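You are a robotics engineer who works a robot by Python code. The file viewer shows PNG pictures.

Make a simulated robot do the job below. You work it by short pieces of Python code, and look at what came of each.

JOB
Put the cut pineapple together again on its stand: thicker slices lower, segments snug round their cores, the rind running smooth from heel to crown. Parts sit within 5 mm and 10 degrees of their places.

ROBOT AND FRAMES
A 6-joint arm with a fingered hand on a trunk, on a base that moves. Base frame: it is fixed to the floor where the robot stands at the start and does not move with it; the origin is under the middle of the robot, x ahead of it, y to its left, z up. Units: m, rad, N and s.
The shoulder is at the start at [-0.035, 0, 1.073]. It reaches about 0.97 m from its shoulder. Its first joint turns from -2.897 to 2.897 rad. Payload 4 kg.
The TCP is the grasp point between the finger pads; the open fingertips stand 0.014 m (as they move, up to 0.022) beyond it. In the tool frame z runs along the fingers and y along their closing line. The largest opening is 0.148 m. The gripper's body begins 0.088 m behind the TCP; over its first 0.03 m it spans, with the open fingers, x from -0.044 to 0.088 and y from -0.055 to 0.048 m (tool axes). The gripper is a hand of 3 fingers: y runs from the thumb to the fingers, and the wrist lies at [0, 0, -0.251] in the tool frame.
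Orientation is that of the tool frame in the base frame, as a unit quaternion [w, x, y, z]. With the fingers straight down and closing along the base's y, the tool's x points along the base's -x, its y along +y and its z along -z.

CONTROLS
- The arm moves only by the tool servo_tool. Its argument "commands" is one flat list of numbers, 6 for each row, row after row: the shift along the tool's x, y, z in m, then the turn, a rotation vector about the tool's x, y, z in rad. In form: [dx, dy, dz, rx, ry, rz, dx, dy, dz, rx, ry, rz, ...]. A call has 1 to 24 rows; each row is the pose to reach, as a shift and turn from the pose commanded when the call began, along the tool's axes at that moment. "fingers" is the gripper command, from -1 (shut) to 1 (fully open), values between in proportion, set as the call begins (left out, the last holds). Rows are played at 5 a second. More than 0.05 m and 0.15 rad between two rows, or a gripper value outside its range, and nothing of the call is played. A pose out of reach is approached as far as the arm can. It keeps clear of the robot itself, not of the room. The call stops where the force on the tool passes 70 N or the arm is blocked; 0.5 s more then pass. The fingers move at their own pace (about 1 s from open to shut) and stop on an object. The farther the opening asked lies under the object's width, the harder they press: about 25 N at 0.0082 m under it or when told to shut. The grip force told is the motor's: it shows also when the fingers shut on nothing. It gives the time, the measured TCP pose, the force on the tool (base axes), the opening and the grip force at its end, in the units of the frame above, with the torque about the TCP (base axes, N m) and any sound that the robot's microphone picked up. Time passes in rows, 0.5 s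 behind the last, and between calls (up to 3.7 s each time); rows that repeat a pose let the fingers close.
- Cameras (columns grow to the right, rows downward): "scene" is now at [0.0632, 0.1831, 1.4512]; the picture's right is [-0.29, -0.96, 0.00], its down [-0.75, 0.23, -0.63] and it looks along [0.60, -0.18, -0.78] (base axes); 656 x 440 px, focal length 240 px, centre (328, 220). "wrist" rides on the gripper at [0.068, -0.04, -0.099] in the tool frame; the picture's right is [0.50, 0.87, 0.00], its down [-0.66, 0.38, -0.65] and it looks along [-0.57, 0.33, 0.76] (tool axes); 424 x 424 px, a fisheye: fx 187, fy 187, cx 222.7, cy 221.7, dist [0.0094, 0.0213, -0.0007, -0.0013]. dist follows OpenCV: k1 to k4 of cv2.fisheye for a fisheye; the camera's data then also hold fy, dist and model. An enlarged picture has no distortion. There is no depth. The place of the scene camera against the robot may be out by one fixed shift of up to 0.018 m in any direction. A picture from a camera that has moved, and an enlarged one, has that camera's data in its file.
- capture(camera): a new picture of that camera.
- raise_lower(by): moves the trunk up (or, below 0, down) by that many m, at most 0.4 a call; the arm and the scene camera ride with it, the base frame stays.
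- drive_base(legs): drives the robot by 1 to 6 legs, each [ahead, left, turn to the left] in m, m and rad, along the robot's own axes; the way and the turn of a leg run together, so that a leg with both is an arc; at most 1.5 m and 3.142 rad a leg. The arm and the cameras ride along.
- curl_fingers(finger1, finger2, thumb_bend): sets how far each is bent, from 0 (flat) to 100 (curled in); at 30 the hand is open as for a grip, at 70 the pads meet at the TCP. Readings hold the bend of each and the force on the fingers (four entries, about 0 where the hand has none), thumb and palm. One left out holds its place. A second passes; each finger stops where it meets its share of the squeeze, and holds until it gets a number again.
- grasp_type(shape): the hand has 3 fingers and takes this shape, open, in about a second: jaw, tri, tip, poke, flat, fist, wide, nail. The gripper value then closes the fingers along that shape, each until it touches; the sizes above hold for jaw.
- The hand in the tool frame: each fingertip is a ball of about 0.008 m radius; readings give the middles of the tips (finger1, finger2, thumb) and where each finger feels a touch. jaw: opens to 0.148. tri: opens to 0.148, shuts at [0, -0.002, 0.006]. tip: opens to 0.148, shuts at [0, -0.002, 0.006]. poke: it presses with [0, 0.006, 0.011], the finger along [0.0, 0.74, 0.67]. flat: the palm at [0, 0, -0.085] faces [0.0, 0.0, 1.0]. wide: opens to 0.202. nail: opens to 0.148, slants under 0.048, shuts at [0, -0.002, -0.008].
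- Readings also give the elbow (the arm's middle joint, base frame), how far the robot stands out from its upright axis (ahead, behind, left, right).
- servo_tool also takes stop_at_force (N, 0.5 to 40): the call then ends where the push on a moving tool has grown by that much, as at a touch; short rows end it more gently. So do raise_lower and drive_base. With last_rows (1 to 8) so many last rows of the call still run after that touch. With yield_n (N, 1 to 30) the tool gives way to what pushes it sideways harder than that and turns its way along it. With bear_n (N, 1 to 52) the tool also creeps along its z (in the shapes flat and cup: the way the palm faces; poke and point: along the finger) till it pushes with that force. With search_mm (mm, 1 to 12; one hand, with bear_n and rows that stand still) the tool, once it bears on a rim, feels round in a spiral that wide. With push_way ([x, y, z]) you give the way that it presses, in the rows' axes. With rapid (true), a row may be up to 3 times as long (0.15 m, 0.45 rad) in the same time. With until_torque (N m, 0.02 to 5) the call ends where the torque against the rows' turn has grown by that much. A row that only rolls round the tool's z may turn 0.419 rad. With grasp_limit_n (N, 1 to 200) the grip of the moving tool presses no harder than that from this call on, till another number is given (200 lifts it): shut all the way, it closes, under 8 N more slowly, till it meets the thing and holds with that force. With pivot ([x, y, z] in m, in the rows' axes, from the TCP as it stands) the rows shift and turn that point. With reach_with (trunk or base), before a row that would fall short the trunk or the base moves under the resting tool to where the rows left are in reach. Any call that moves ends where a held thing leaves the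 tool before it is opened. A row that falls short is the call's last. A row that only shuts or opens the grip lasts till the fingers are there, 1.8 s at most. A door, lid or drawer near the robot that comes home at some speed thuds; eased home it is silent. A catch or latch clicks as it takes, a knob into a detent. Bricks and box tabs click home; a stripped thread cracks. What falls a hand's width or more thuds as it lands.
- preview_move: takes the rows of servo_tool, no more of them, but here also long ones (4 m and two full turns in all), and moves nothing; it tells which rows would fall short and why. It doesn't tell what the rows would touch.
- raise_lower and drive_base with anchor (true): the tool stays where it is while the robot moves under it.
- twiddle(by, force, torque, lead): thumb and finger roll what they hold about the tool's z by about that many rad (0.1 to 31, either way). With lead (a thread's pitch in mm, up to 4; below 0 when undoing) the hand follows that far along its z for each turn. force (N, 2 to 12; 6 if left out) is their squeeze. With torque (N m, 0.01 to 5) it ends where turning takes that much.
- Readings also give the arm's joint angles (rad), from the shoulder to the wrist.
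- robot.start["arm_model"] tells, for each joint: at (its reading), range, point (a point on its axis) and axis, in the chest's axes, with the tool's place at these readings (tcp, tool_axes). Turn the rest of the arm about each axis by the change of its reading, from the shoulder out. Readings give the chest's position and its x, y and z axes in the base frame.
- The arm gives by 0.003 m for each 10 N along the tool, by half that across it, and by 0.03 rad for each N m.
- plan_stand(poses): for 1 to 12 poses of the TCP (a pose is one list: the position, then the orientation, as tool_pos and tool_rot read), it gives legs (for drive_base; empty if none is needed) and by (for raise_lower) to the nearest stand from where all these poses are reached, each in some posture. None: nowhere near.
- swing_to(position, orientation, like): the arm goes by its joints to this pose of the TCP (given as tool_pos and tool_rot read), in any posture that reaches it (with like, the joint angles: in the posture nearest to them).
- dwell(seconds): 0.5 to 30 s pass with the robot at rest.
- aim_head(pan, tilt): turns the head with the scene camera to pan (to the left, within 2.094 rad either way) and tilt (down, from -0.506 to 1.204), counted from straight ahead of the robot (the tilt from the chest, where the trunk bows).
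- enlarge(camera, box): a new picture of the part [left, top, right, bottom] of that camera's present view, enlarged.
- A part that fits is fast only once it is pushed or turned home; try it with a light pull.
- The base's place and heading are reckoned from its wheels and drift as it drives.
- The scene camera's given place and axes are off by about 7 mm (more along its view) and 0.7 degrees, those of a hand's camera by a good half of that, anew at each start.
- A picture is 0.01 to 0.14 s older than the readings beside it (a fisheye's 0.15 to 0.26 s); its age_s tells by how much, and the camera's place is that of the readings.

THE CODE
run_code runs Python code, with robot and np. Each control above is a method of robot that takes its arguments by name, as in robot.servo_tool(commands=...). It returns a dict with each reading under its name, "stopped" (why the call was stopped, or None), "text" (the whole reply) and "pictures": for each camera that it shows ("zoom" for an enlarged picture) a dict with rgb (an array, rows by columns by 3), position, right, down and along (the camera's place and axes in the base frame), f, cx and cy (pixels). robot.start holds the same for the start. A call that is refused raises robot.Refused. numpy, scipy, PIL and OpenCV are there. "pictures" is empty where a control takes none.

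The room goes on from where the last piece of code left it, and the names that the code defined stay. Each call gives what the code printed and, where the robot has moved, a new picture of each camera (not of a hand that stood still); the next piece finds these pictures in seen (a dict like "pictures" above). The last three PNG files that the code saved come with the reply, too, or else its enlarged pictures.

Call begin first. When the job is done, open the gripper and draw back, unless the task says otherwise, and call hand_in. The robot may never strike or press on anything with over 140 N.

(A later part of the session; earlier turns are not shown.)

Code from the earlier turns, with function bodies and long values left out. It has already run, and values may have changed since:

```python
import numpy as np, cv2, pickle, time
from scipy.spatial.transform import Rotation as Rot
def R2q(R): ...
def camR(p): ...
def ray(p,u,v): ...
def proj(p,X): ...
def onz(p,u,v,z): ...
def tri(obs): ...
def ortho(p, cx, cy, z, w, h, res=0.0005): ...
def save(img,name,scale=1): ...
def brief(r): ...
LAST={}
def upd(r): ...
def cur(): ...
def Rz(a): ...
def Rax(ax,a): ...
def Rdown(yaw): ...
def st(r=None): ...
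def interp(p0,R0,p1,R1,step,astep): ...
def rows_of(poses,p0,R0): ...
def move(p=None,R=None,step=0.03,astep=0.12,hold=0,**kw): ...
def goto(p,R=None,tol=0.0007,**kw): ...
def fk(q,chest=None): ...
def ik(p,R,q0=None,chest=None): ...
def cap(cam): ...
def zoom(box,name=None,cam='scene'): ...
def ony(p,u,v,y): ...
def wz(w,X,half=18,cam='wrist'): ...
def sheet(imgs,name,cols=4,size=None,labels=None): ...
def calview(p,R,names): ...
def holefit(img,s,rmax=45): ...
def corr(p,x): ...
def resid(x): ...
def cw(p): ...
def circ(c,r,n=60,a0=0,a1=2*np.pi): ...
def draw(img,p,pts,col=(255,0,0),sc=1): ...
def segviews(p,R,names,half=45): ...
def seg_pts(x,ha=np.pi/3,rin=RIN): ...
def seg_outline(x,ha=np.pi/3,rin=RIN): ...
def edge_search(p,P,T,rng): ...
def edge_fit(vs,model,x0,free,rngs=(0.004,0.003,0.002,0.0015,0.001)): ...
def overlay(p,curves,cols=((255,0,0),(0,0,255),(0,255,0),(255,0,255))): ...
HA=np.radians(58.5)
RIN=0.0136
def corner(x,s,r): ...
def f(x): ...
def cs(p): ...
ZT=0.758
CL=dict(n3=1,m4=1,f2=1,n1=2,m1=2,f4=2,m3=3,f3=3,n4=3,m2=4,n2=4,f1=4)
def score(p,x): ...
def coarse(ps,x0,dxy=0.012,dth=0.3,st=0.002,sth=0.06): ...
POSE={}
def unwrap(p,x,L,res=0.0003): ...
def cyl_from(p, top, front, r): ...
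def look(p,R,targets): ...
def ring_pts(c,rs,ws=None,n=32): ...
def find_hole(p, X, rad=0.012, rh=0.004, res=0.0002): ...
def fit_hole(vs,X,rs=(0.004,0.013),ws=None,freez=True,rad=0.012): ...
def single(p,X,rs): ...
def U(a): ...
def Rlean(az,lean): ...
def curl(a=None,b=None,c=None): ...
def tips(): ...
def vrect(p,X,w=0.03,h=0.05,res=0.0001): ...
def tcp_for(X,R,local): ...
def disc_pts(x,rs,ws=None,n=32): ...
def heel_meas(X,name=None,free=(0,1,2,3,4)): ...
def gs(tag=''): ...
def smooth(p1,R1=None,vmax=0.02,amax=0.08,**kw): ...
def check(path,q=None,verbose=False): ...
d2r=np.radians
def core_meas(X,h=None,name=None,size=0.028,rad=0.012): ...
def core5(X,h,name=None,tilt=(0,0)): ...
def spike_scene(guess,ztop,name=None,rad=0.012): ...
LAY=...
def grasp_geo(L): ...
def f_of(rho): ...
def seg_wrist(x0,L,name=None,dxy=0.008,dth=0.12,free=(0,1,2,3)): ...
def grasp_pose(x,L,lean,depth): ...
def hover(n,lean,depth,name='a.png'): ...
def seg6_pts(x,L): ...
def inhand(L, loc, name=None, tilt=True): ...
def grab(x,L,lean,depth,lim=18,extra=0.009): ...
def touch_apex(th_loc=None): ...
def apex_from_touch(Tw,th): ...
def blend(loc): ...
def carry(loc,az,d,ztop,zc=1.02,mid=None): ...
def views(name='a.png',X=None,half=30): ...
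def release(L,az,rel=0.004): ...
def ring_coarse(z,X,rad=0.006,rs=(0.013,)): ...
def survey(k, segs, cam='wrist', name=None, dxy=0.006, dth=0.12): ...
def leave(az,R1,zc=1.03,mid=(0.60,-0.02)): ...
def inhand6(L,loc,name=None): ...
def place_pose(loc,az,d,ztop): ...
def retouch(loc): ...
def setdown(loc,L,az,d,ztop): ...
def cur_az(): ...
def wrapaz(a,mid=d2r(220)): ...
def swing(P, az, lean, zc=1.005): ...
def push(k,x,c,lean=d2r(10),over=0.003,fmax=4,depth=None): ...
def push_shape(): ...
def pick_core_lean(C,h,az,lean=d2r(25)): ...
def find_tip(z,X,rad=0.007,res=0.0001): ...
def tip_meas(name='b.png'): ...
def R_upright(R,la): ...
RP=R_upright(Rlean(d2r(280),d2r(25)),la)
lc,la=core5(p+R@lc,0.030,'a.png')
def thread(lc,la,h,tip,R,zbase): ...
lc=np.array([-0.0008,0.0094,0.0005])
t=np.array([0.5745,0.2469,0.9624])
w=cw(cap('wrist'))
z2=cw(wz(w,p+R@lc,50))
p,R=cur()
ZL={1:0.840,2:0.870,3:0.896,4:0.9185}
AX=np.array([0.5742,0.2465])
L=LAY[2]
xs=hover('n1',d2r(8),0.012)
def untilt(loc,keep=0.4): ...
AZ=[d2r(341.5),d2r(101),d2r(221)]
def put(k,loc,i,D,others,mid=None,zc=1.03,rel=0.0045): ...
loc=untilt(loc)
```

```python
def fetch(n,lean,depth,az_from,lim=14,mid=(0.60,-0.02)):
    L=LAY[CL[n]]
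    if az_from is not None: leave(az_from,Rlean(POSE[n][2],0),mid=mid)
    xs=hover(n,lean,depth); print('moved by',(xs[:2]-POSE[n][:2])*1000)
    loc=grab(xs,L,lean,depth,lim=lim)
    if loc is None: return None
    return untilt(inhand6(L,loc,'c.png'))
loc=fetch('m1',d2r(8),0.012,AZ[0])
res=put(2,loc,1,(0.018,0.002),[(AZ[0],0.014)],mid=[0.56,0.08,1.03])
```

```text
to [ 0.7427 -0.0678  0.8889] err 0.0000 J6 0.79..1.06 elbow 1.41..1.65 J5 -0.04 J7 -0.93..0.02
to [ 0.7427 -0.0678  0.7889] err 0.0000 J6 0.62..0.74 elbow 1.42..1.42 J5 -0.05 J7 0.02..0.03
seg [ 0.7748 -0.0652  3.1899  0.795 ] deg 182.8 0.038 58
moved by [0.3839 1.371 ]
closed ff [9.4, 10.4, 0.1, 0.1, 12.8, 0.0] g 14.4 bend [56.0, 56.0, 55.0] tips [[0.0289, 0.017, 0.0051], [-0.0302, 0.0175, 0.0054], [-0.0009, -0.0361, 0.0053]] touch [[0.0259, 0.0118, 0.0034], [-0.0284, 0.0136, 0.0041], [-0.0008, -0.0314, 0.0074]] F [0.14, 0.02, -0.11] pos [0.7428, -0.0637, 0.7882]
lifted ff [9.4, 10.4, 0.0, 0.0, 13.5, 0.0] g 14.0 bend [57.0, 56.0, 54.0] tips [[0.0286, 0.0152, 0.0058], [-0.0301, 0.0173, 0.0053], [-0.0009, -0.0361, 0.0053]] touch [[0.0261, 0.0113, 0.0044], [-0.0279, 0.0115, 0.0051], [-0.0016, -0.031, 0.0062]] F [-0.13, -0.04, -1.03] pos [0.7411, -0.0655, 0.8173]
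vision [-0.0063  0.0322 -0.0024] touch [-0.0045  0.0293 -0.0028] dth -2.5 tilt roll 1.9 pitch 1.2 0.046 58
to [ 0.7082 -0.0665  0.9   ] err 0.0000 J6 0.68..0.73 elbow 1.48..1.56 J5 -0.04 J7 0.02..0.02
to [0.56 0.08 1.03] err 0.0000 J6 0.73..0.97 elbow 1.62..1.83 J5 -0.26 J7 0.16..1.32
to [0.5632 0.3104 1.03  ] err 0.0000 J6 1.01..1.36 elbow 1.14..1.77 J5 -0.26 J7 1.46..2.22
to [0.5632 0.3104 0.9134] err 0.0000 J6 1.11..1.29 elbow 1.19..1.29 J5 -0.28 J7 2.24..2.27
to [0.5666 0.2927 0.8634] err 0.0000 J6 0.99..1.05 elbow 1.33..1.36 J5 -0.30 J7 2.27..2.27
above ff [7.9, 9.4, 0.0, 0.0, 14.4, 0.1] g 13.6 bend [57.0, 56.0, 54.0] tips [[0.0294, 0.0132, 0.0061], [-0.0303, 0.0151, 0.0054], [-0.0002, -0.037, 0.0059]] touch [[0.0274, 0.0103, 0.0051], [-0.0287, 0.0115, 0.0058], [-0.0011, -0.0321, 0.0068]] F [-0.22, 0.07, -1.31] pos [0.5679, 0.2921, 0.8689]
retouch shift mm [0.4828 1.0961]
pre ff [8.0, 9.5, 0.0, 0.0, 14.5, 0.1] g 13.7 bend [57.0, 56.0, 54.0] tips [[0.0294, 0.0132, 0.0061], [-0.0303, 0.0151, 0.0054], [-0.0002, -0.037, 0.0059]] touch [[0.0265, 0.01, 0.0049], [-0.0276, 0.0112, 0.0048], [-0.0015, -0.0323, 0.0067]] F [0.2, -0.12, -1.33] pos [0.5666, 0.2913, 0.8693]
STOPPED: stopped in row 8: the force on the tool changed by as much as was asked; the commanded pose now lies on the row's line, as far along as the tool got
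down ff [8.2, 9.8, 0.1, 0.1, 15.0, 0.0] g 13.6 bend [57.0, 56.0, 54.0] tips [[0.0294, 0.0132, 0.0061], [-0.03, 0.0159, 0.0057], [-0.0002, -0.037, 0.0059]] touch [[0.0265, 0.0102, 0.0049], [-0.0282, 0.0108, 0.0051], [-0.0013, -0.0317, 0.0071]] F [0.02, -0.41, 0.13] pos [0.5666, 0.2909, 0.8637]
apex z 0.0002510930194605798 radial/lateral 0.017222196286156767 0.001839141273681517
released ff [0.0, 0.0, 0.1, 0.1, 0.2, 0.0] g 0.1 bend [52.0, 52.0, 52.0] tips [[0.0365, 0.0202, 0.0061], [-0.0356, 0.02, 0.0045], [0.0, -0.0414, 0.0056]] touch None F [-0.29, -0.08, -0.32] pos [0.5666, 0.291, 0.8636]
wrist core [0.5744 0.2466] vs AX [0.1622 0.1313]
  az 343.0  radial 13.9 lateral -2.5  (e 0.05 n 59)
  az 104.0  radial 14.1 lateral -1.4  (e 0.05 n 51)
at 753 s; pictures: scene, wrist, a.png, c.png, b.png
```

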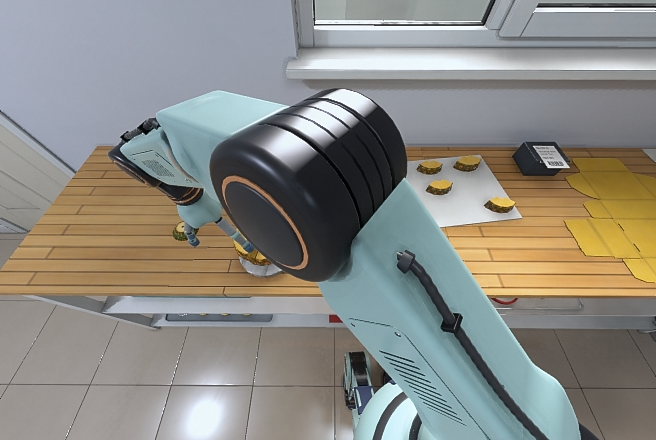

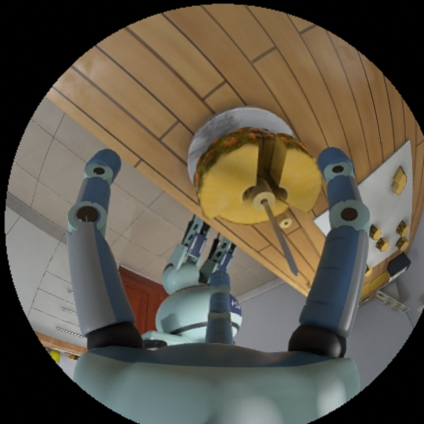

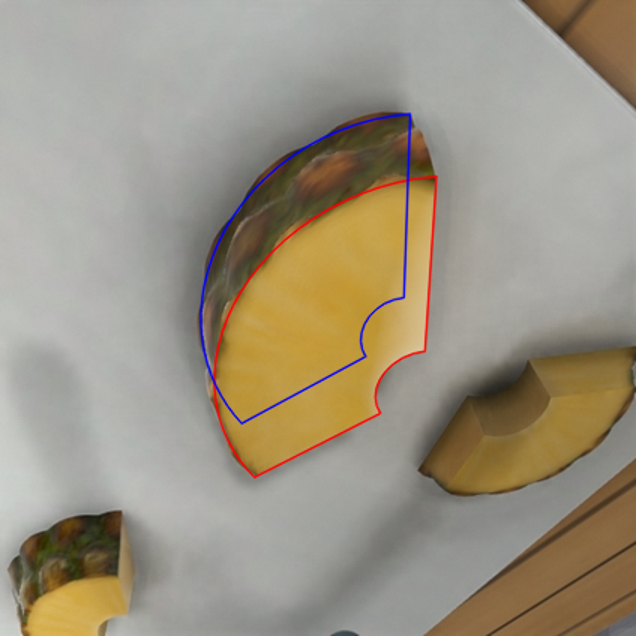

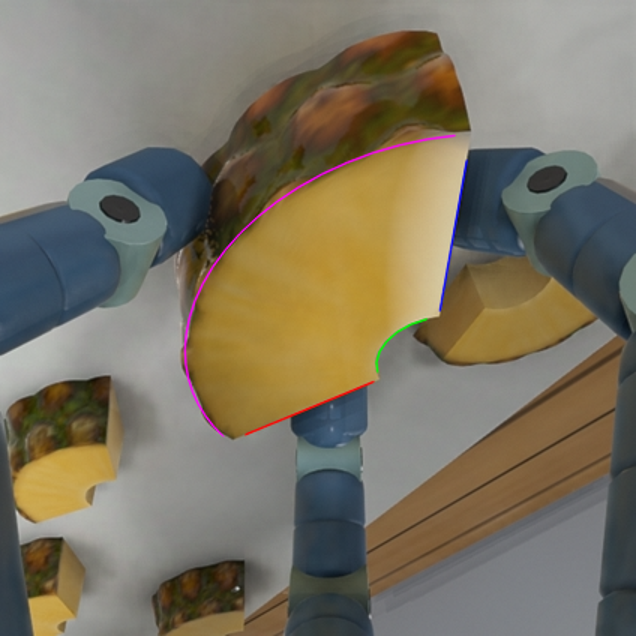

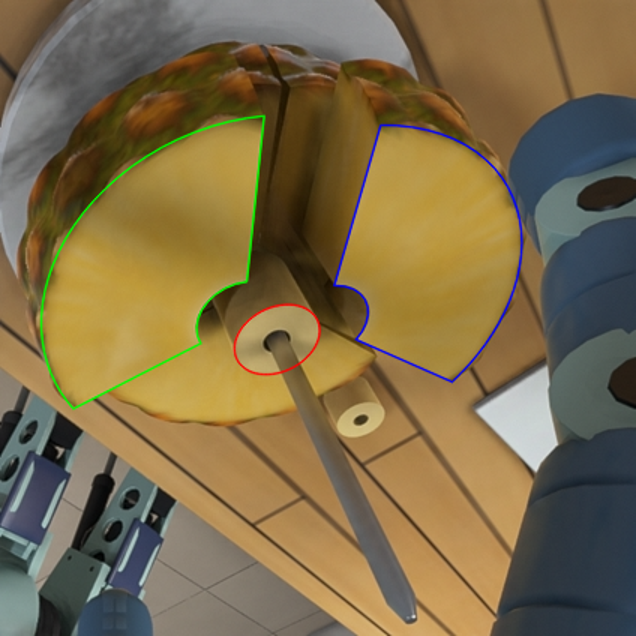

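```python
leave(AZ[1],Rlean(d2r(185),0),mid=(0.58,0.0))
smooth([0.55,-0.2,1.0],Rlean(d2r(185),d2r(5)),0.045,0.14)
for n in('f4','f3'):
  for ln in (10,14,20):
    P,R=grasp_pose(POSE[n],LAY[CL[n]],d2r(ln),0.011)
    print(n,ln,robot.plan_stand(poses=[list(map(float,P))+list(map(float,R2q(R)))])['text'].replace('\n',' '))
```

```text
f4 10 legs: None by: None
f4 14 legs: None by: None
f4 20 legs: None by: None
f3 10 legs: None by: None
f3 14 legs: None by: None
f3 20 legs: None by: None
at 758 s; pictures: scene, wrist
```

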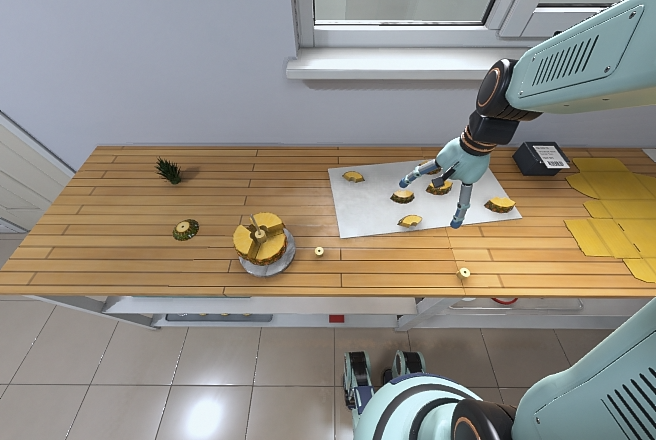

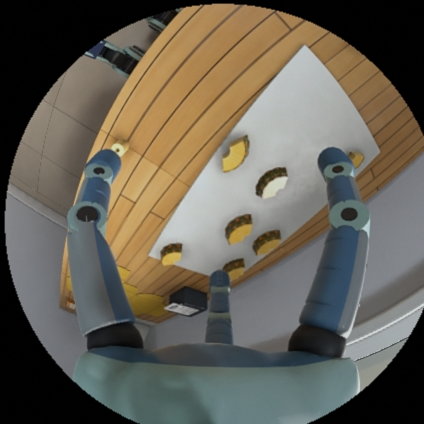

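```python
S=cs(cap('scene')); b=np.array(LAST['robot x, y, heading']); fw=U(b[2])[:2]; lf=U(b[2]+np.pi/2)[:2]
for n,X in dict(leg=onz(S,401,329,0),edge=onz(S,400,296,ZT),edgeR=onz(S,600,298,ZT),f4=POSE['f4'],f3=POSE['f3']).items():
    print(n,(X[:2]-b[:2])@fw,(X[:2]-b[:2])@lf)
r=upd(robot.drive_base(legs=[[0,-0.30,0]])); st()
```

```text
leg 0.2710032283420115 -0.1899455158504988
edge 0.2413671777545253 0.007650122218997913
edgeR 0.23581467666257902 -0.5456144301435044
f4 0.7711486088725098 -0.324741161861141
f3 0.7508993467000159 -0.18070701696729316
stop: stopped in leg 1: the robot was blocked (the scanner: something stands in the base's way); the commanded pose is now the measured one pos [0.5343, -0.3316, 1.0018] q [0.028, 0.677, 0.735, 0.03] F [-0.8, 0.5, -0.2] T [0.01, 0.02, 0.05] w 0.1474 g 0.0 ff [0.0, 0.0, 0.0, 0.0, 0.0, 0.0] J [0.141, 0.106, 0.0, 1.96, 0.07, 0.834, -0.401] base [0.1268, -0.2223, -0.138]
at 764 s; pictures: scene, wrist
```

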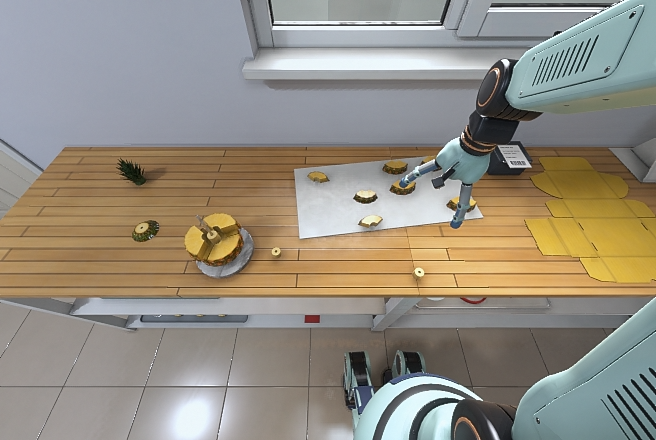

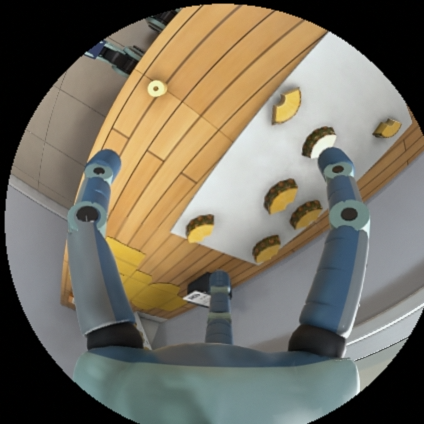

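```python
r=upd(robot.drive_base(legs=[[-0.03,0,0],[0,-0.215,-0.004]])); st()
def relpos():
    S=cs(cap('scene')); b=np.array(LAST['robot x, y, heading']); return S,b
S,b=relpos(); fw=U(b[2])[:2]; lf=U(b[2]+np.pi/2)[:2]
col=S['rgb'][270:320,395:405].mean(1); print([(270+i,int(v[0]-v[2])) for i,v in enumerate(col)][10:30])
```

```text
stop: None pos [0.4701, -0.5466, 1.0014] q [0.029, 0.68, 0.732, 0.031] F [0.0, 0.6, 0.0] T [-0.01, 0.01, 0.01] w 0.1474 g 0.0 ff [0.0, 0.0, 0.0, 0.0, 0.0, 0.1] J [0.141, 0.106, 0.0, 1.96, 0.07, 0.834, -0.401] base [0.0684, -0.4353, -0.142]
[(280, 102), (281, 105), (282, 105), (283, 94), (284, 76), (285, 60), (286, 46), (287, 31), (288, 22), (289, 19), (290, 17), (291, 16), (292, 15), (293, 15), (294, 14), (295, 14), (296, 14), (297, 12), (298, 8), (299, 4)]
at 767 s; pictures: scene, wrist
```

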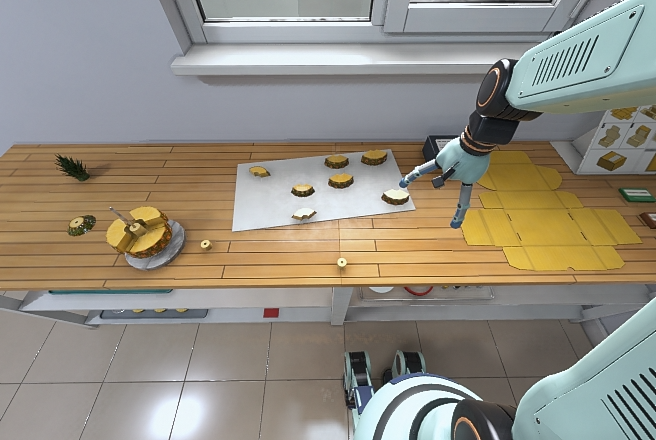

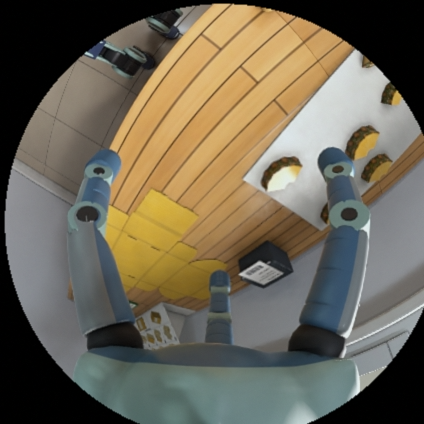

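```python
r=upd(robot.drive_base(legs=[[0.024,0,0]])); st()
r=upd(robot.raise_lower(by=0.07)); print(r['chest position'],r['trunk travel left (down, up)'])
def seg_scene(n,S,dxy=0.015):
    L=LAY[CL[n]]; x0=POSE[n].copy(); x0[4]=L['Rt']
    z=cs(wz(S,np.r_[x0[:2],x0[3]]+0.03*U(x0[2]),24,'scene'))
    x=coarse([z],x0,dxy,0.06,0.0015,0.06)
    x,e,cnt=edge_fit([z],lambda x:seg_pts(x,HA,RIN),x,[0,1,2],(0.002,0.0015))
    print(n,x,'shift',(x[:3]-POSE[n][:3]),round(e,3)); return x,z
S=cs(cap('scene'))
x,z=seg_scene('f4',S); POSE['f4']=x; save(overlay(z,[seg_outline(x,HA,RIN)]),'a.png')
for ln in (10,12,14):
    P,R=grasp_pose(POSE['f4'],LAY[2],d2r(ln),0.011); print(ln,ik(P,R,[0.2,1.1,0,0.7,0,1.1,-0.3]),ik(P+[0,0,0.05],R,[0.2,1.1,0,0.7,0,1.1,-0.3])[0][3])
```

```text
stop: None pos [0.4933, -0.5492, 1.0007] q [0.029, 0.68, 0.732, 0.031] F [-0.2, 0.5, 0.6] T [0.0, -0.03, 0.01] w 0.1474 g 0.0 ff [0.1, 0.1, 0.0, 0.0, 0.0, 0.0] J [0.141, 0.106, 0.0, 1.96, 0.07, 0.834, -0.401] base [0.089, -0.4379, -0.143]
[0.0435, -0.432, 1.1557] [-0.304, 0.013]
f4 [ 0.8711 -0.5193  3.148   0.795   0.058 ] shift [ 0.0016 -0.0018 -0.0013] 0.085
10 (array([-0.0307,  1.5342,  0.    ,  0.2109,  0.0202,  1.1073, -0.129 ]), np.float64(0.009862740273128844)) 0.2108929657823926
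12 (array([-0.0292,  1.5369,  0.    ,  0.2109,  0.0258,  1.0835, -0.133 ]), np.float64(0.0033198864954316733)) 0.3666342361194715
14 (array([-0.0277,  1.4396,  0.    ,  0.4216,  0.0341,  0.9424, -0.1417]), np.float64(1.209116689331155e-12)) 0.5541664623094195
at 770 s; pictures: scene, wrist, a.png
```

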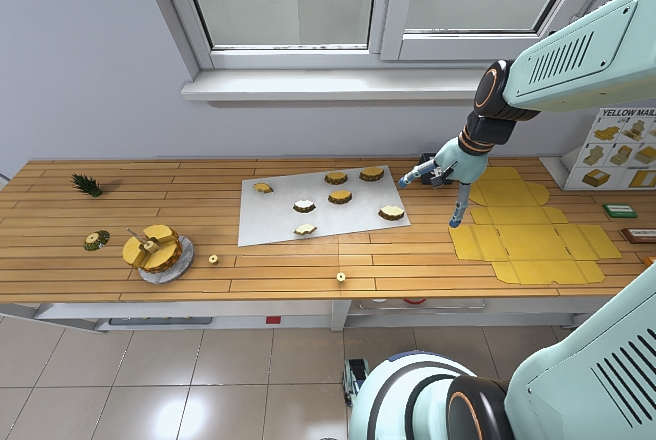

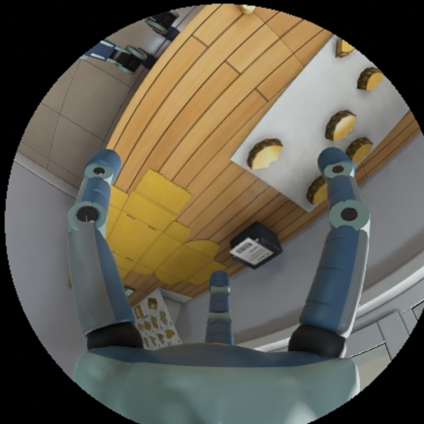

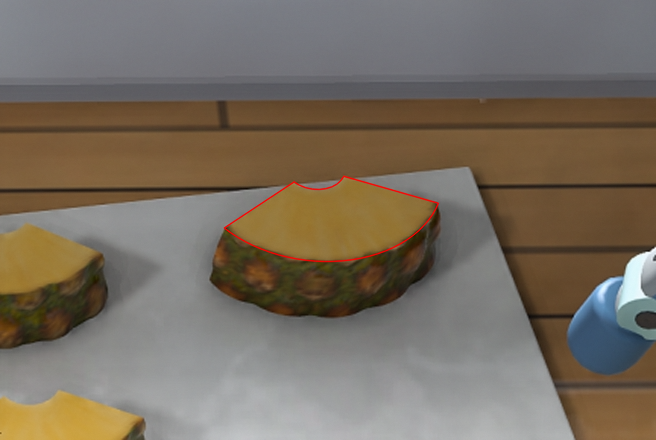

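```python
smooth([0.72,-0.52,0.93],Rlean(d2r(180),d2r(14)),0.035,0.1)
L=LAY[2]; xs=hover('f4',d2r(14),0.0095); st()
loc=grab(xs,L,d2r(14),0.0098,lim=14,extra=0.007)
if loc: loc=untilt(inhand6(L,loc,'c.png'))
```

```text
to [ 0.8387 -0.5195  0.8913] err 0.0000 J6 0.66..0.97 elbow 0.64..1.32 J5 0.03 J7 -0.18..-0.14
to [ 0.8387 -0.5195  0.7913] err 0.0000 J6 0.91..0.94 elbow 0.48..0.62 J5 0.04 J7 -0.14..-0.14
seg [ 0.8704 -0.5202  3.1529  0.795 ] deg 180.6 0.036 58
stop: None pos [0.8397, -0.5197, 0.841] q [0.085, 0.701, 0.703, 0.086] F [0.0, 0.2, 0.2] T [0.0, 0.0, 0.0] w 0.1474 g 0.1 ff [0.0, 0.0, 0.0, 0.0, 0.1, 0.0] J [-0.026, 1.286, 0.0, 0.618, 0.037, 0.908, -0.141] base [0.0891, -0.4379, -0.143]
closed ff [10.6, 9.5, 0.0, 0.1, 12.5, 0.1] g 13.4 bend [56.0, 56.0, 54.0] tips [[0.0303, 0.0183, 0.0053], [-0.029, 0.0171, 0.005], [0.0001, -0.0354, 0.0051]] touch [[0.0269, 0.0141, 0.0037], [-0.0259, 0.0126, 0.0041], [0.0008, -0.0323, 0.0069]] F [0.35, 0.16, 0.57] pos [0.8379, -0.522, 0.7901]
lifted ff [10.2, 9.5, 0.0, 0.1, 13.9, 0.0] g 13.8 bend [56.0, 57.0, 54.0] tips [[0.0301, 0.016, 0.0054], [-0.029, 0.0146, 0.0051], [-0.0002, -0.0378, 0.0058]] touch [[0.0283, 0.012, 0.0041], [-0.0259, 0.0108, 0.0039], [0.0011, -0.0328, 0.0076]] F [0.11, -0.07, -0.92] pos [0.8376, -0.5216, 0.8205]
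vision [-0.0028  0.032   0.0042] touch [-0.0009  0.0293  0.0024] dth -2.5 tilt roll 2.4 pitch 2.3 0.052 59
at 787 s; pictures: scene, wrist, a.png, c.png
```

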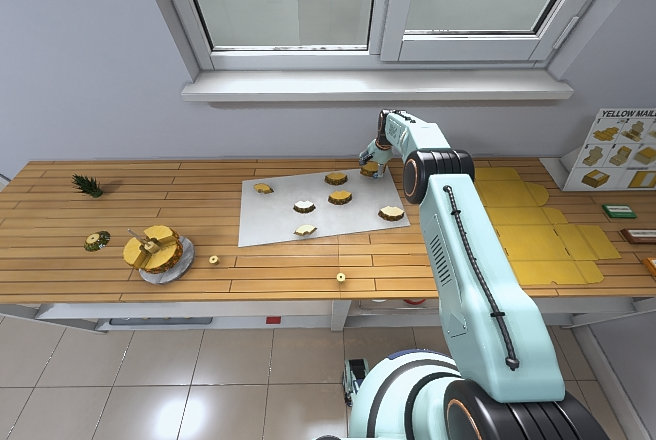

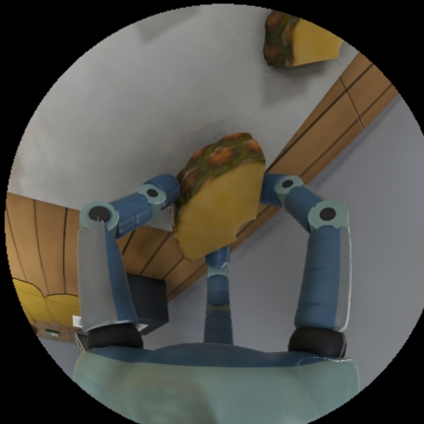

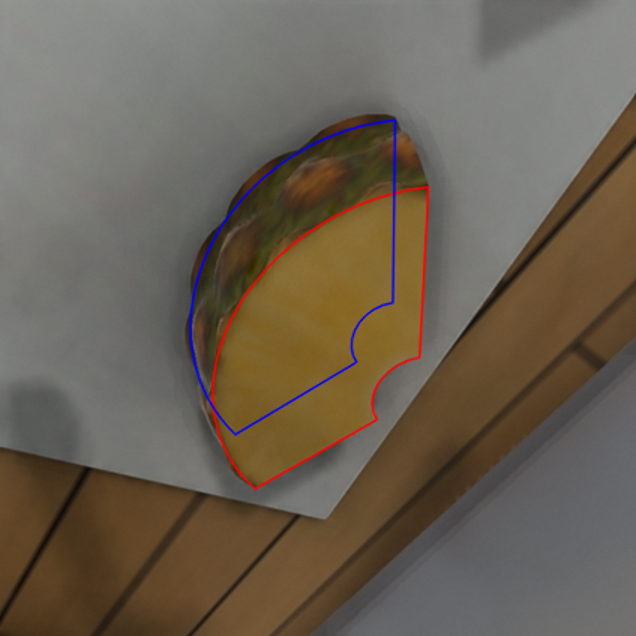

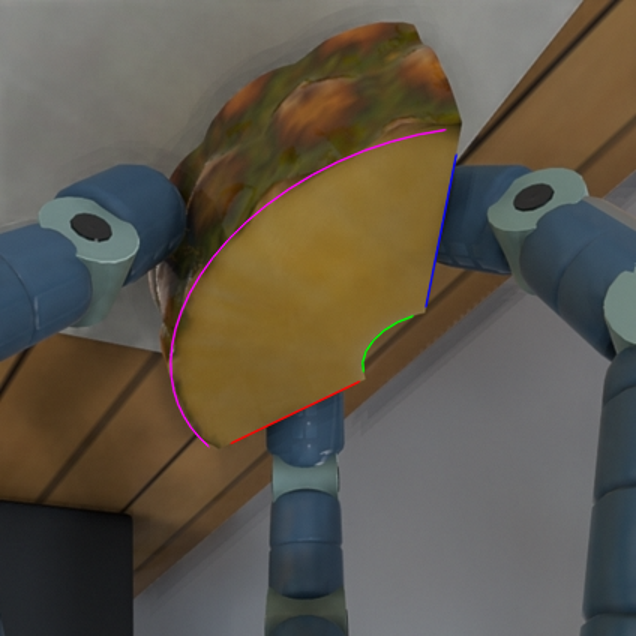

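```python
p,R=cur(); smooth([0.62,-0.50,0.94],R,0.025)
r=upd(robot.raise_lower(by=-0.078)); print(r['stopped'],r['chest position']); gs()
r=upd(robot.drive_base(legs=[[-0.025,0,0],[0,0.36,0.004]])); st(); gs()
S,b=relpos()
def edge_dist(S):
    b=np.array(LAST['robot x, y, heading']); fw=U(b[2])[:2]; lf=U(b[2]+np.pi/2)[:2]; out=[]
    for u in (150,330,600):
        col=S['rgb'][265:320,u-4:u+5].astype(float).mean(1); d=col[:,0]-col[:,2]; lum=col.sum(1)
        v=265+np.argmax(d<0.5*d[:8].mean()); X=onz(S,u,v-0.5,ZT-0.02); out.append(((X[:2]-b[:2])@fw,(X[:2]-b[:2])@lf))
    return np.array(out)
print(edge_dist(S))
```

```text
None [0.0256, -0.4291, 1.0788]
 ff [10.1, 8.0, 0.0, 0.1, 14.6, 0.0] g 13.3 bend [56.0, 57.0, 54.0] tips [[0.0305, 0.0149, 0.0051], [-0.0298, 0.0137, 0.0043], [-0.0002, -0.0378, 0.0058]] touch [[0.0274, 0.0112, 0.0047], [-0.0266, 0.009, 0.0044], [0.0014, -0.0328, 0.0074]] F [-0.1, 0.12, -1.07] pos [0.6222, -0.5002, 0.8653]
stop: None pos [0.6536, -0.1444, 0.8634] q [0.087, 0.699, 0.704, 0.088] F [0.1, 0.3, -1.0] T [-0.05, 0.03, 0.0] w 0.0568 g 13.8 ff [10.2, 8.1, 0.1, 0.0, 15.0, 0.0] J [-0.01, 0.487, 0.0, 1.787, 0.08, 0.454, -0.213] base [0.1244, -0.0807, -0.151]
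 ff [10.2, 8.1, 0.0, 0.1, 15.0, 0.1] g 13.8 bend [56.0, 57.0, 54.0] tips [[0.0305, 0.0149, 0.0051], [-0.0298, 0.0137, 0.0043], [-0.0002, -0.0378, 0.0058]] touch [[0.0269, 0.0113, 0.0057], [-0.0277, 0.0095, 0.004], [0.001, -0.0329, 0.007]] F [-0.03, 0.12, -0.98] pos [0.6531, -0.1456, 0.8646]
[[ 0.2586  0.7264]
 [ 0.2701  0.2054]
 [ 0.3377 -0.6187]]
at 798 s; pictures: scene, wrist
```

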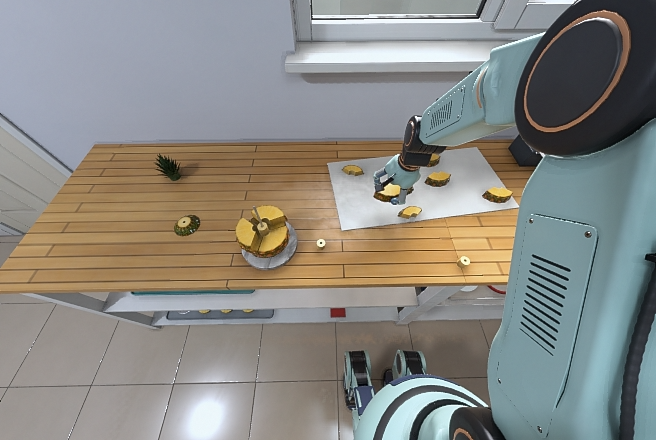

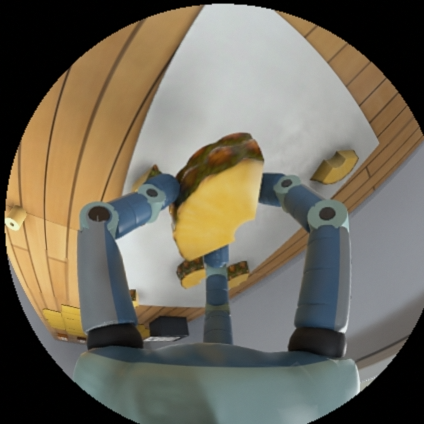

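```python
r=upd(robot.drive_base(legs=[[0.02,0,0.012]])); st()
c=spike_scene(AX,ZL[2],None,0.016); print('core',c,'old',AX)
AXold=AX.copy(); AX=c[:2]+[0.0006,0.0003]
c,o=survey(2,[(AZ[0]+0.03,0.014),(AZ[1]+0.05,0.014)],'scene','a.png')
S=cs(cap('scene'))
for n in ('f1','n4','m3','n2'):
    x,z=seg_scene(n,S); POSE[n]=x
```

```text
stop: None pos [0.6732, -0.1408, 0.8646] q [0.086, 0.695, 0.708, 0.088] F [-0.4, -0.1, -2.6] T [0.05, -0.01, 0.02] w 0.0568 g 13.7 ff [10.3, 8.2, 0.0, 0.1, 15.0, 0.1] J [-0.01, 0.487, 0.0, 1.787, 0.08, 0.454, -0.215] base [0.1381, -0.0822, -0.137]
core [0.5739 0.2464 0.87  ] old [0.5742 0.2465]
scene core [0.574  0.2464] vs AX [-0.5197 -0.2674]
  az 343.0  radial 14.0 lateral -2.5  (e 0.04 n 58)
  az 104.1  radial 13.8 lateral -1.4  (e 0.04 n 59)
f1 [ 0.809  -0.0589 -0.4023  0.787   0.0405] shift [0.0018 0.0023 0.0007] 0.062
n4 [ 0.6697 -0.5479  2.9072  0.791   0.05  ] shift [0.0049 0.0007 0.0066] 0.024
m3 [ 0.7722 -0.3661  3.1369  0.791   0.05  ] shift [0.0037 0.0016 0.0057] 0.028
n2 [ 0.5906 -0.2214  0.0956  0.787   0.0405] shift [0.0028 0.0001 0.0154] 0.094
at 800 s; pictures: scene, wrist, a.png
```

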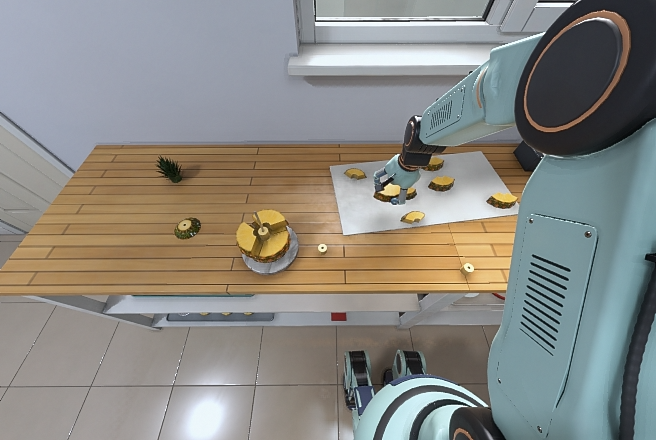

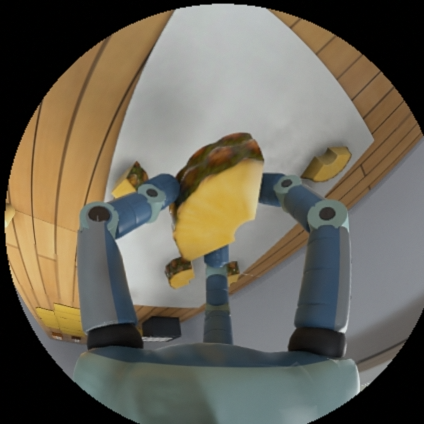

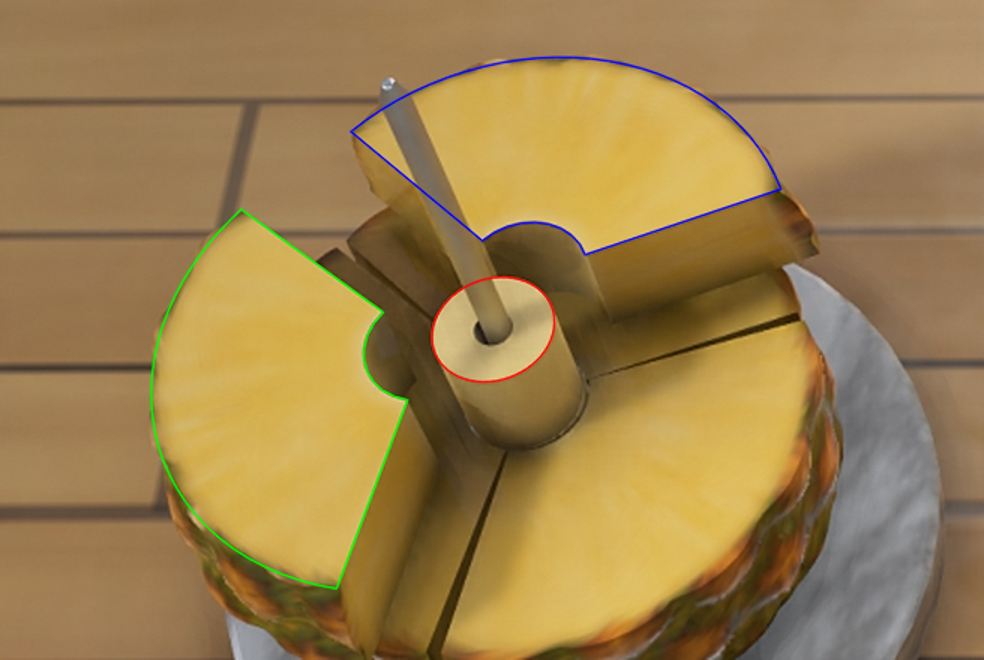

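```python
AX=np.array([0.5742,0.2465])
loc=retouch(loc)
res=put(2,loc,2,(0.0185,0.002),[(d2r(343),0.014),(d2r(104),0.014)],mid=[0.56,0.05,0.98],zc=0.97)
```

```text
retouch shift mm [-1.5622 -0.2069]
to [ 0.6438 -0.1375  0.9   ] err 0.0000 J6 0.47..0.48 elbow 1.84..1.89 J5 0.07 J7 -0.21..-0.21
to [0.56 0.05 0.98] err 0.0000 J6 0.48..0.60 elbow 1.93..2.06 J5 -0.04 J7 -0.21..-0.13
to [0.5272 0.203  0.97  ] err 0.0000 J6 0.60..0.62 elbow 1.95..2.05 J5 -0.10 J7 -0.12..-0.09
to [0.5272 0.203  0.9153] err 0.0000 J6 0.48..0.54 elbow 1.97..2.00 J5 -0.12 J7 -0.09..-0.09
to [0.5408 0.2148 0.8653] err 0.0000 J6 0.38..0.43 elbow 1.96..1.98 J5 -0.14 J7 -0.08..-0.07
above ff [9.9, 7.5, 0.0, 0.0, 13.8, 0.0] g 13.4 bend [56.0, 57.0, 54.0] tips [[0.0305, 0.0149, 0.0051], [-0.0298, 0.0137, 0.0043], [-0.0002, -0.0378, 0.0058]] touch [[0.0277, 0.0107, 0.0049], [-0.0265, 0.0092, 0.0057], [0.0011, -0.0332, 0.0073]] F [-0.09, -0.05, -1.17] pos [0.541, 0.2146, 0.8699]
retouch shift mm [-0.3271  1.0168]
pre ff [9.9, 7.4, 0.0, 0.0, 13.9, 0.1] g 13.6 bend [56.0, 57.0, 54.0] tips [[0.0305, 0.0149, 0.0051], [-0.0298, 0.0137, 0.0043], [-0.0002, -0.0378, 0.0058]] touch [[0.0274, 0.0111, 0.0053], [-0.0272, 0.009, 0.0048], [0.0008, -0.0332, 0.0082]] F [0.62, -0.14, -1.15] pos [0.5421, 0.213, 0.8681]
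STOPPED: stopped in row 5: the force on the tool changed by as much as was asked; the commanded pose now lies on the row's line, as far along as the tool got
down ff [9.6, 8.2, 0.1, 0.1, 14.4, 0.1] g 13.7 bend [56.0, 57.0, 54.0] tips [[0.0303, 0.0161, 0.0064], [-0.0298, 0.0137, 0.0043], [-0.0002, -0.0378, 0.0058]] touch [[0.0278, 0.011, 0.0048], [-0.0276, 0.0092, 0.0048], [0.0014, -0.0328, 0.0071]] F [-0.24, -0.47, 0.18] pos [0.5411, 0.2133, 0.8658]
apex z 0.0005068738880228407 radial/lateral 0.018861909685261576 0.0022257204283870446
released ff [0.0, 0.0, 0.0, 0.0, 0.3, 0.1] g 0.1 bend [52.0, 52.0, 51.0] tips [[0.0361, 0.0198, 0.0062], [-0.0359, 0.0197, 0.006], [-0.0004, -0.0423, 0.0065]] touch None F [-0.02, 0.17, -0.24] pos [0.5411, 0.2133, 0.8658]
wrist core [0.5739 0.2456] vs AX [-0.2706 -0.9248]
  az 342.9  radial 13.7 lateral -2.4  (e 0.03 n 56)
  az 104.1  radial 13.9 lateral -1.3  (e 0.05 n 58)
  az 223.0  radial 16.3 lateral 1.1  (e 0.04 n 58)
at 825 s; pictures: scene, wrist, b.png
```

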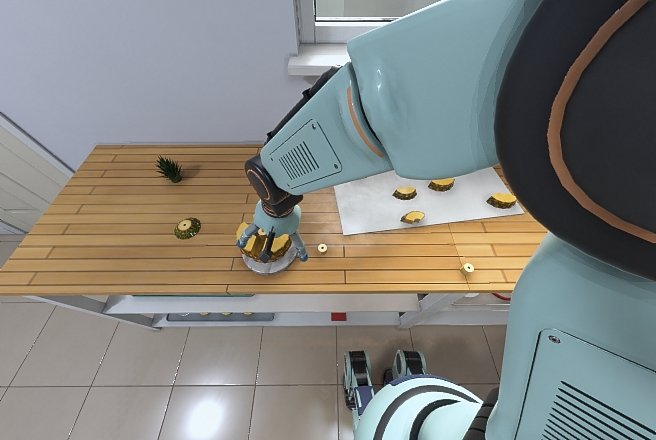

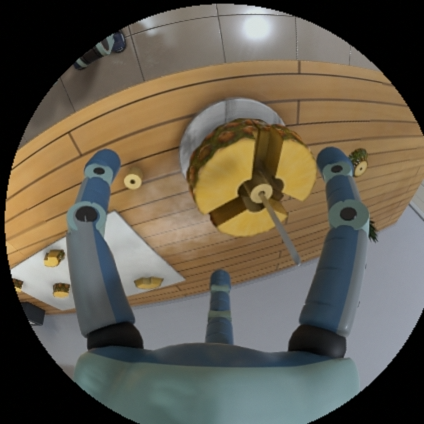

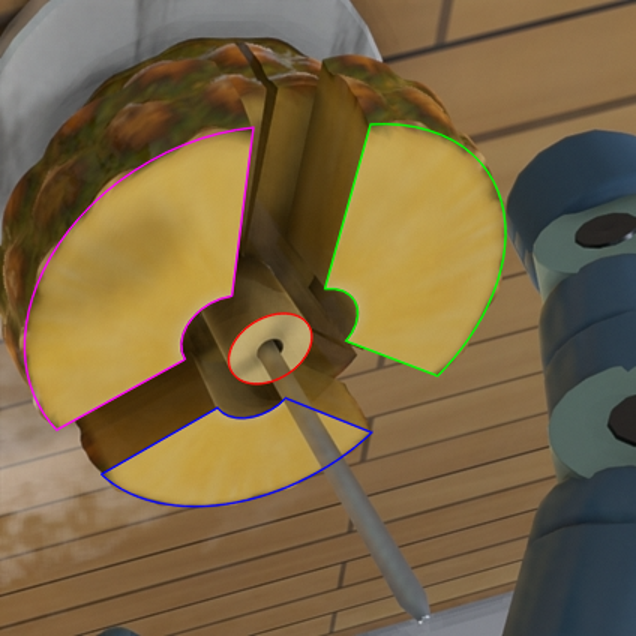

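```python
c,o=res
p,R=cur(); move(p+0.02*U(AZ[2])+[0,0,0.01],R)
push(2,o[2],c,over=0.001)
push(2,o[1],c,over=0.001)
push(2,o[0],c,over=0.001)
w=cw(cap('wrist')); z=cw(wz(w,np.r_[AX,ZL[2]],62)); save(z['rgb'],'b.png',1.5)
zs=views('a.png',np.r_[AX,0.85],22)
```

```text
pushed ff [0.0, 0.0, 0.0, 0.0, 0.3, 0.0] g 0.0 bend [4.0, 4.0, 35.0] tips [[0.0947, 0.0553, -0.0122], [-0.0965, 0.0551, -0.0122], [-0.0001, -0.0294, 0.0065]] touch None F [-0.14, -0.07, 0.0] pos [0.5443, 0.2203, 0.866]
thumb r 0.06751423164760377 z -0.015460413331654599
pushed ff [0.0, 0.1, 0.0, 0.0, 0.4, 0.0] g 0.1 bend [4.0, 4.0, 35.0] tips [[0.0947, 0.0553, -0.0122], [-0.0965, 0.0551, -0.0122], [-0.0004, -0.031, 0.0058]] touch [None, None, [0.0004, -0.0235, 0.0083]] F [0.08, 0.44, -0.16] pos [0.5656, 0.2865, 0.8648]
thumb r 0.07043929364080632 z -0.016245459185205147
pushed ff [0.0, 0.1, 0.0, 0.1, 0.4, 0.0] g 0.4 bend [4.0, 4.0, 35.0] tips [[0.0947, 0.0553, -0.0122], [-0.0965, 0.0551, -0.0122], [-0.0003, -0.0306, 0.0059]] touch [None, None, [0.0, -0.0234, 0.0077]] F [0.23, -0.38, -0.15] pos [0.6113, 0.2374, 0.863]
thumb r 0.06690664556852426 z -0.018145655926035897
at 882 s; pictures: scene, wrist, b.png, a.png
```

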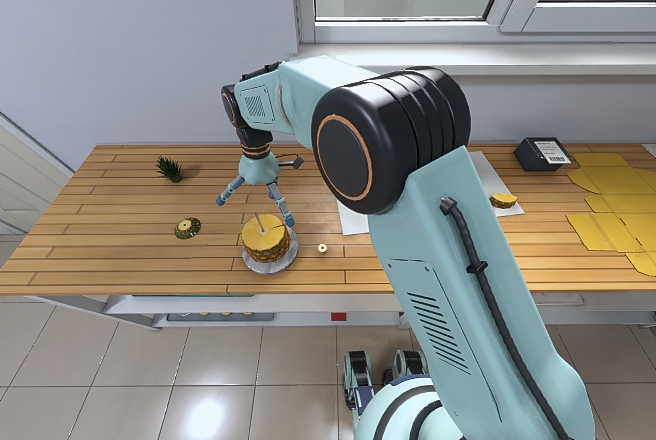

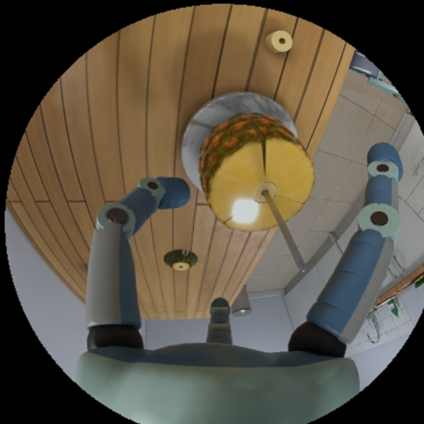

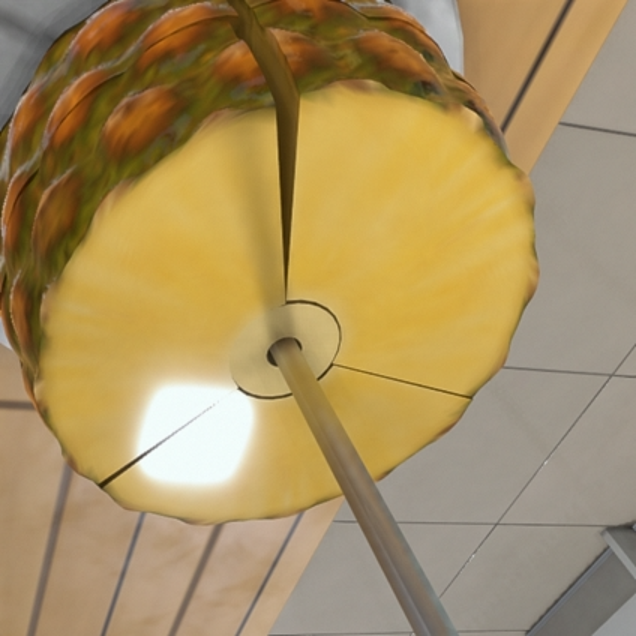

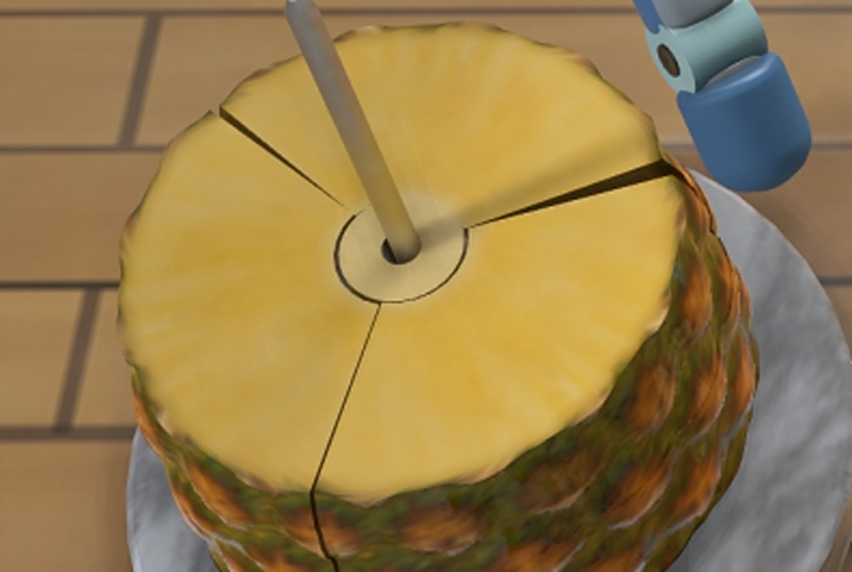

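```python
def pick_core(C,h,az):
    R=Rlean(az,0); P=tcp_for(C-[0,0,0.009],R,[0,0,0.006])
    check([(P+[0,0,0.1],R),(P,R)])
    smooth(P+[0,0,0.09],R,0.04,0.12,fingers=f_of(0.04),grasp_limit_n=10); goto(P+[0,0,0.035],R,tol=0.002)
    x,z=core_meas(C,h,'a.png',rad=0.014)
    P=tcp_for(x-[0,0,0.009],R,[0,0,0.006])
    r=move(P+[0,0,0.003],R,step=0.006,stop_at_force=3,fingers=f_of(0.03))
    if r['stopped']: st(); return
    goto(P,R,step=0.004,tol=0.001)
    move(hold=6,fingers=-1); gs('closed')
    p,R_=cur(); lc=R_.T@(x-p); lc[:2]=0
    smooth(p+[0,0,0.03],R,0.01); gs('lift')
    p,R_=cur(); return core5(p+R_@lc,h,'c.png')
leave(AZ[0],Rlean(d2r(180),0),mid=(0.55,-0.05))
lc,la=pick_core(np.array([0.4225,-0.311,0.786]),0.026,d2r(180))
```

```text
to [ 0.4225 -0.311   0.883 ] err 0.0000 J6 0.57..1.00 elbow 1.92..2.20 J5 0.15 J7 -1.04..-0.78
to [ 0.4225 -0.311   0.783 ] err 0.0000 J6 0.31..0.50 elbow 2.20..2.21 J5 0.26 J7 -0.88..-0.79
core [ 0.4229 -0.313   0.7863] 0.075 64 local [-0.0016  0.0009  0.032 ]
closed ff [9.0, 8.4, 0.0, 0.1, 8.6, 0.1] g 9.8 bend [66.0, 64.0, 64.0] tips [[0.0141, 0.0078, 0.0048], [-0.0165, 0.0102, 0.0055], [0.0007, -0.0171, 0.0046]] touch [[0.009, 0.0058, 0.0053], [-0.0126, 0.0063, 0.0053], [-0.001, -0.0118, 0.0051]] F [0.09, 0.41, 0.29] pos [0.423, -0.3117, 0.7849]
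lift ff [9.0, 8.4, 0.0, 0.0, 8.7, 0.0] g 10.3 bend [66.0, 64.0, 64.0] tips [[0.0141, 0.0078, 0.0048], [-0.0165, 0.0102, 0.0055], [0.0007, -0.0171, 0.0046]] touch [[0.0088, 0.0046, 0.0046], [-0.0127, 0.0061, 0.0052], [-0.001, -0.012, 0.0049]] F [0.26, 0.09, -0.14] pos [0.4228, -0.3106, 0.8142]
core [ 0.4244 -0.3152  0.8159] tilt [0.0218 2.1195] 0.044 96 local [-0.0046  0.0016 -0.0017] axis local [-0.0032  0.0398 -0.9992]
at 902 s; pictures: scene, wrist, a.png, c.png
```

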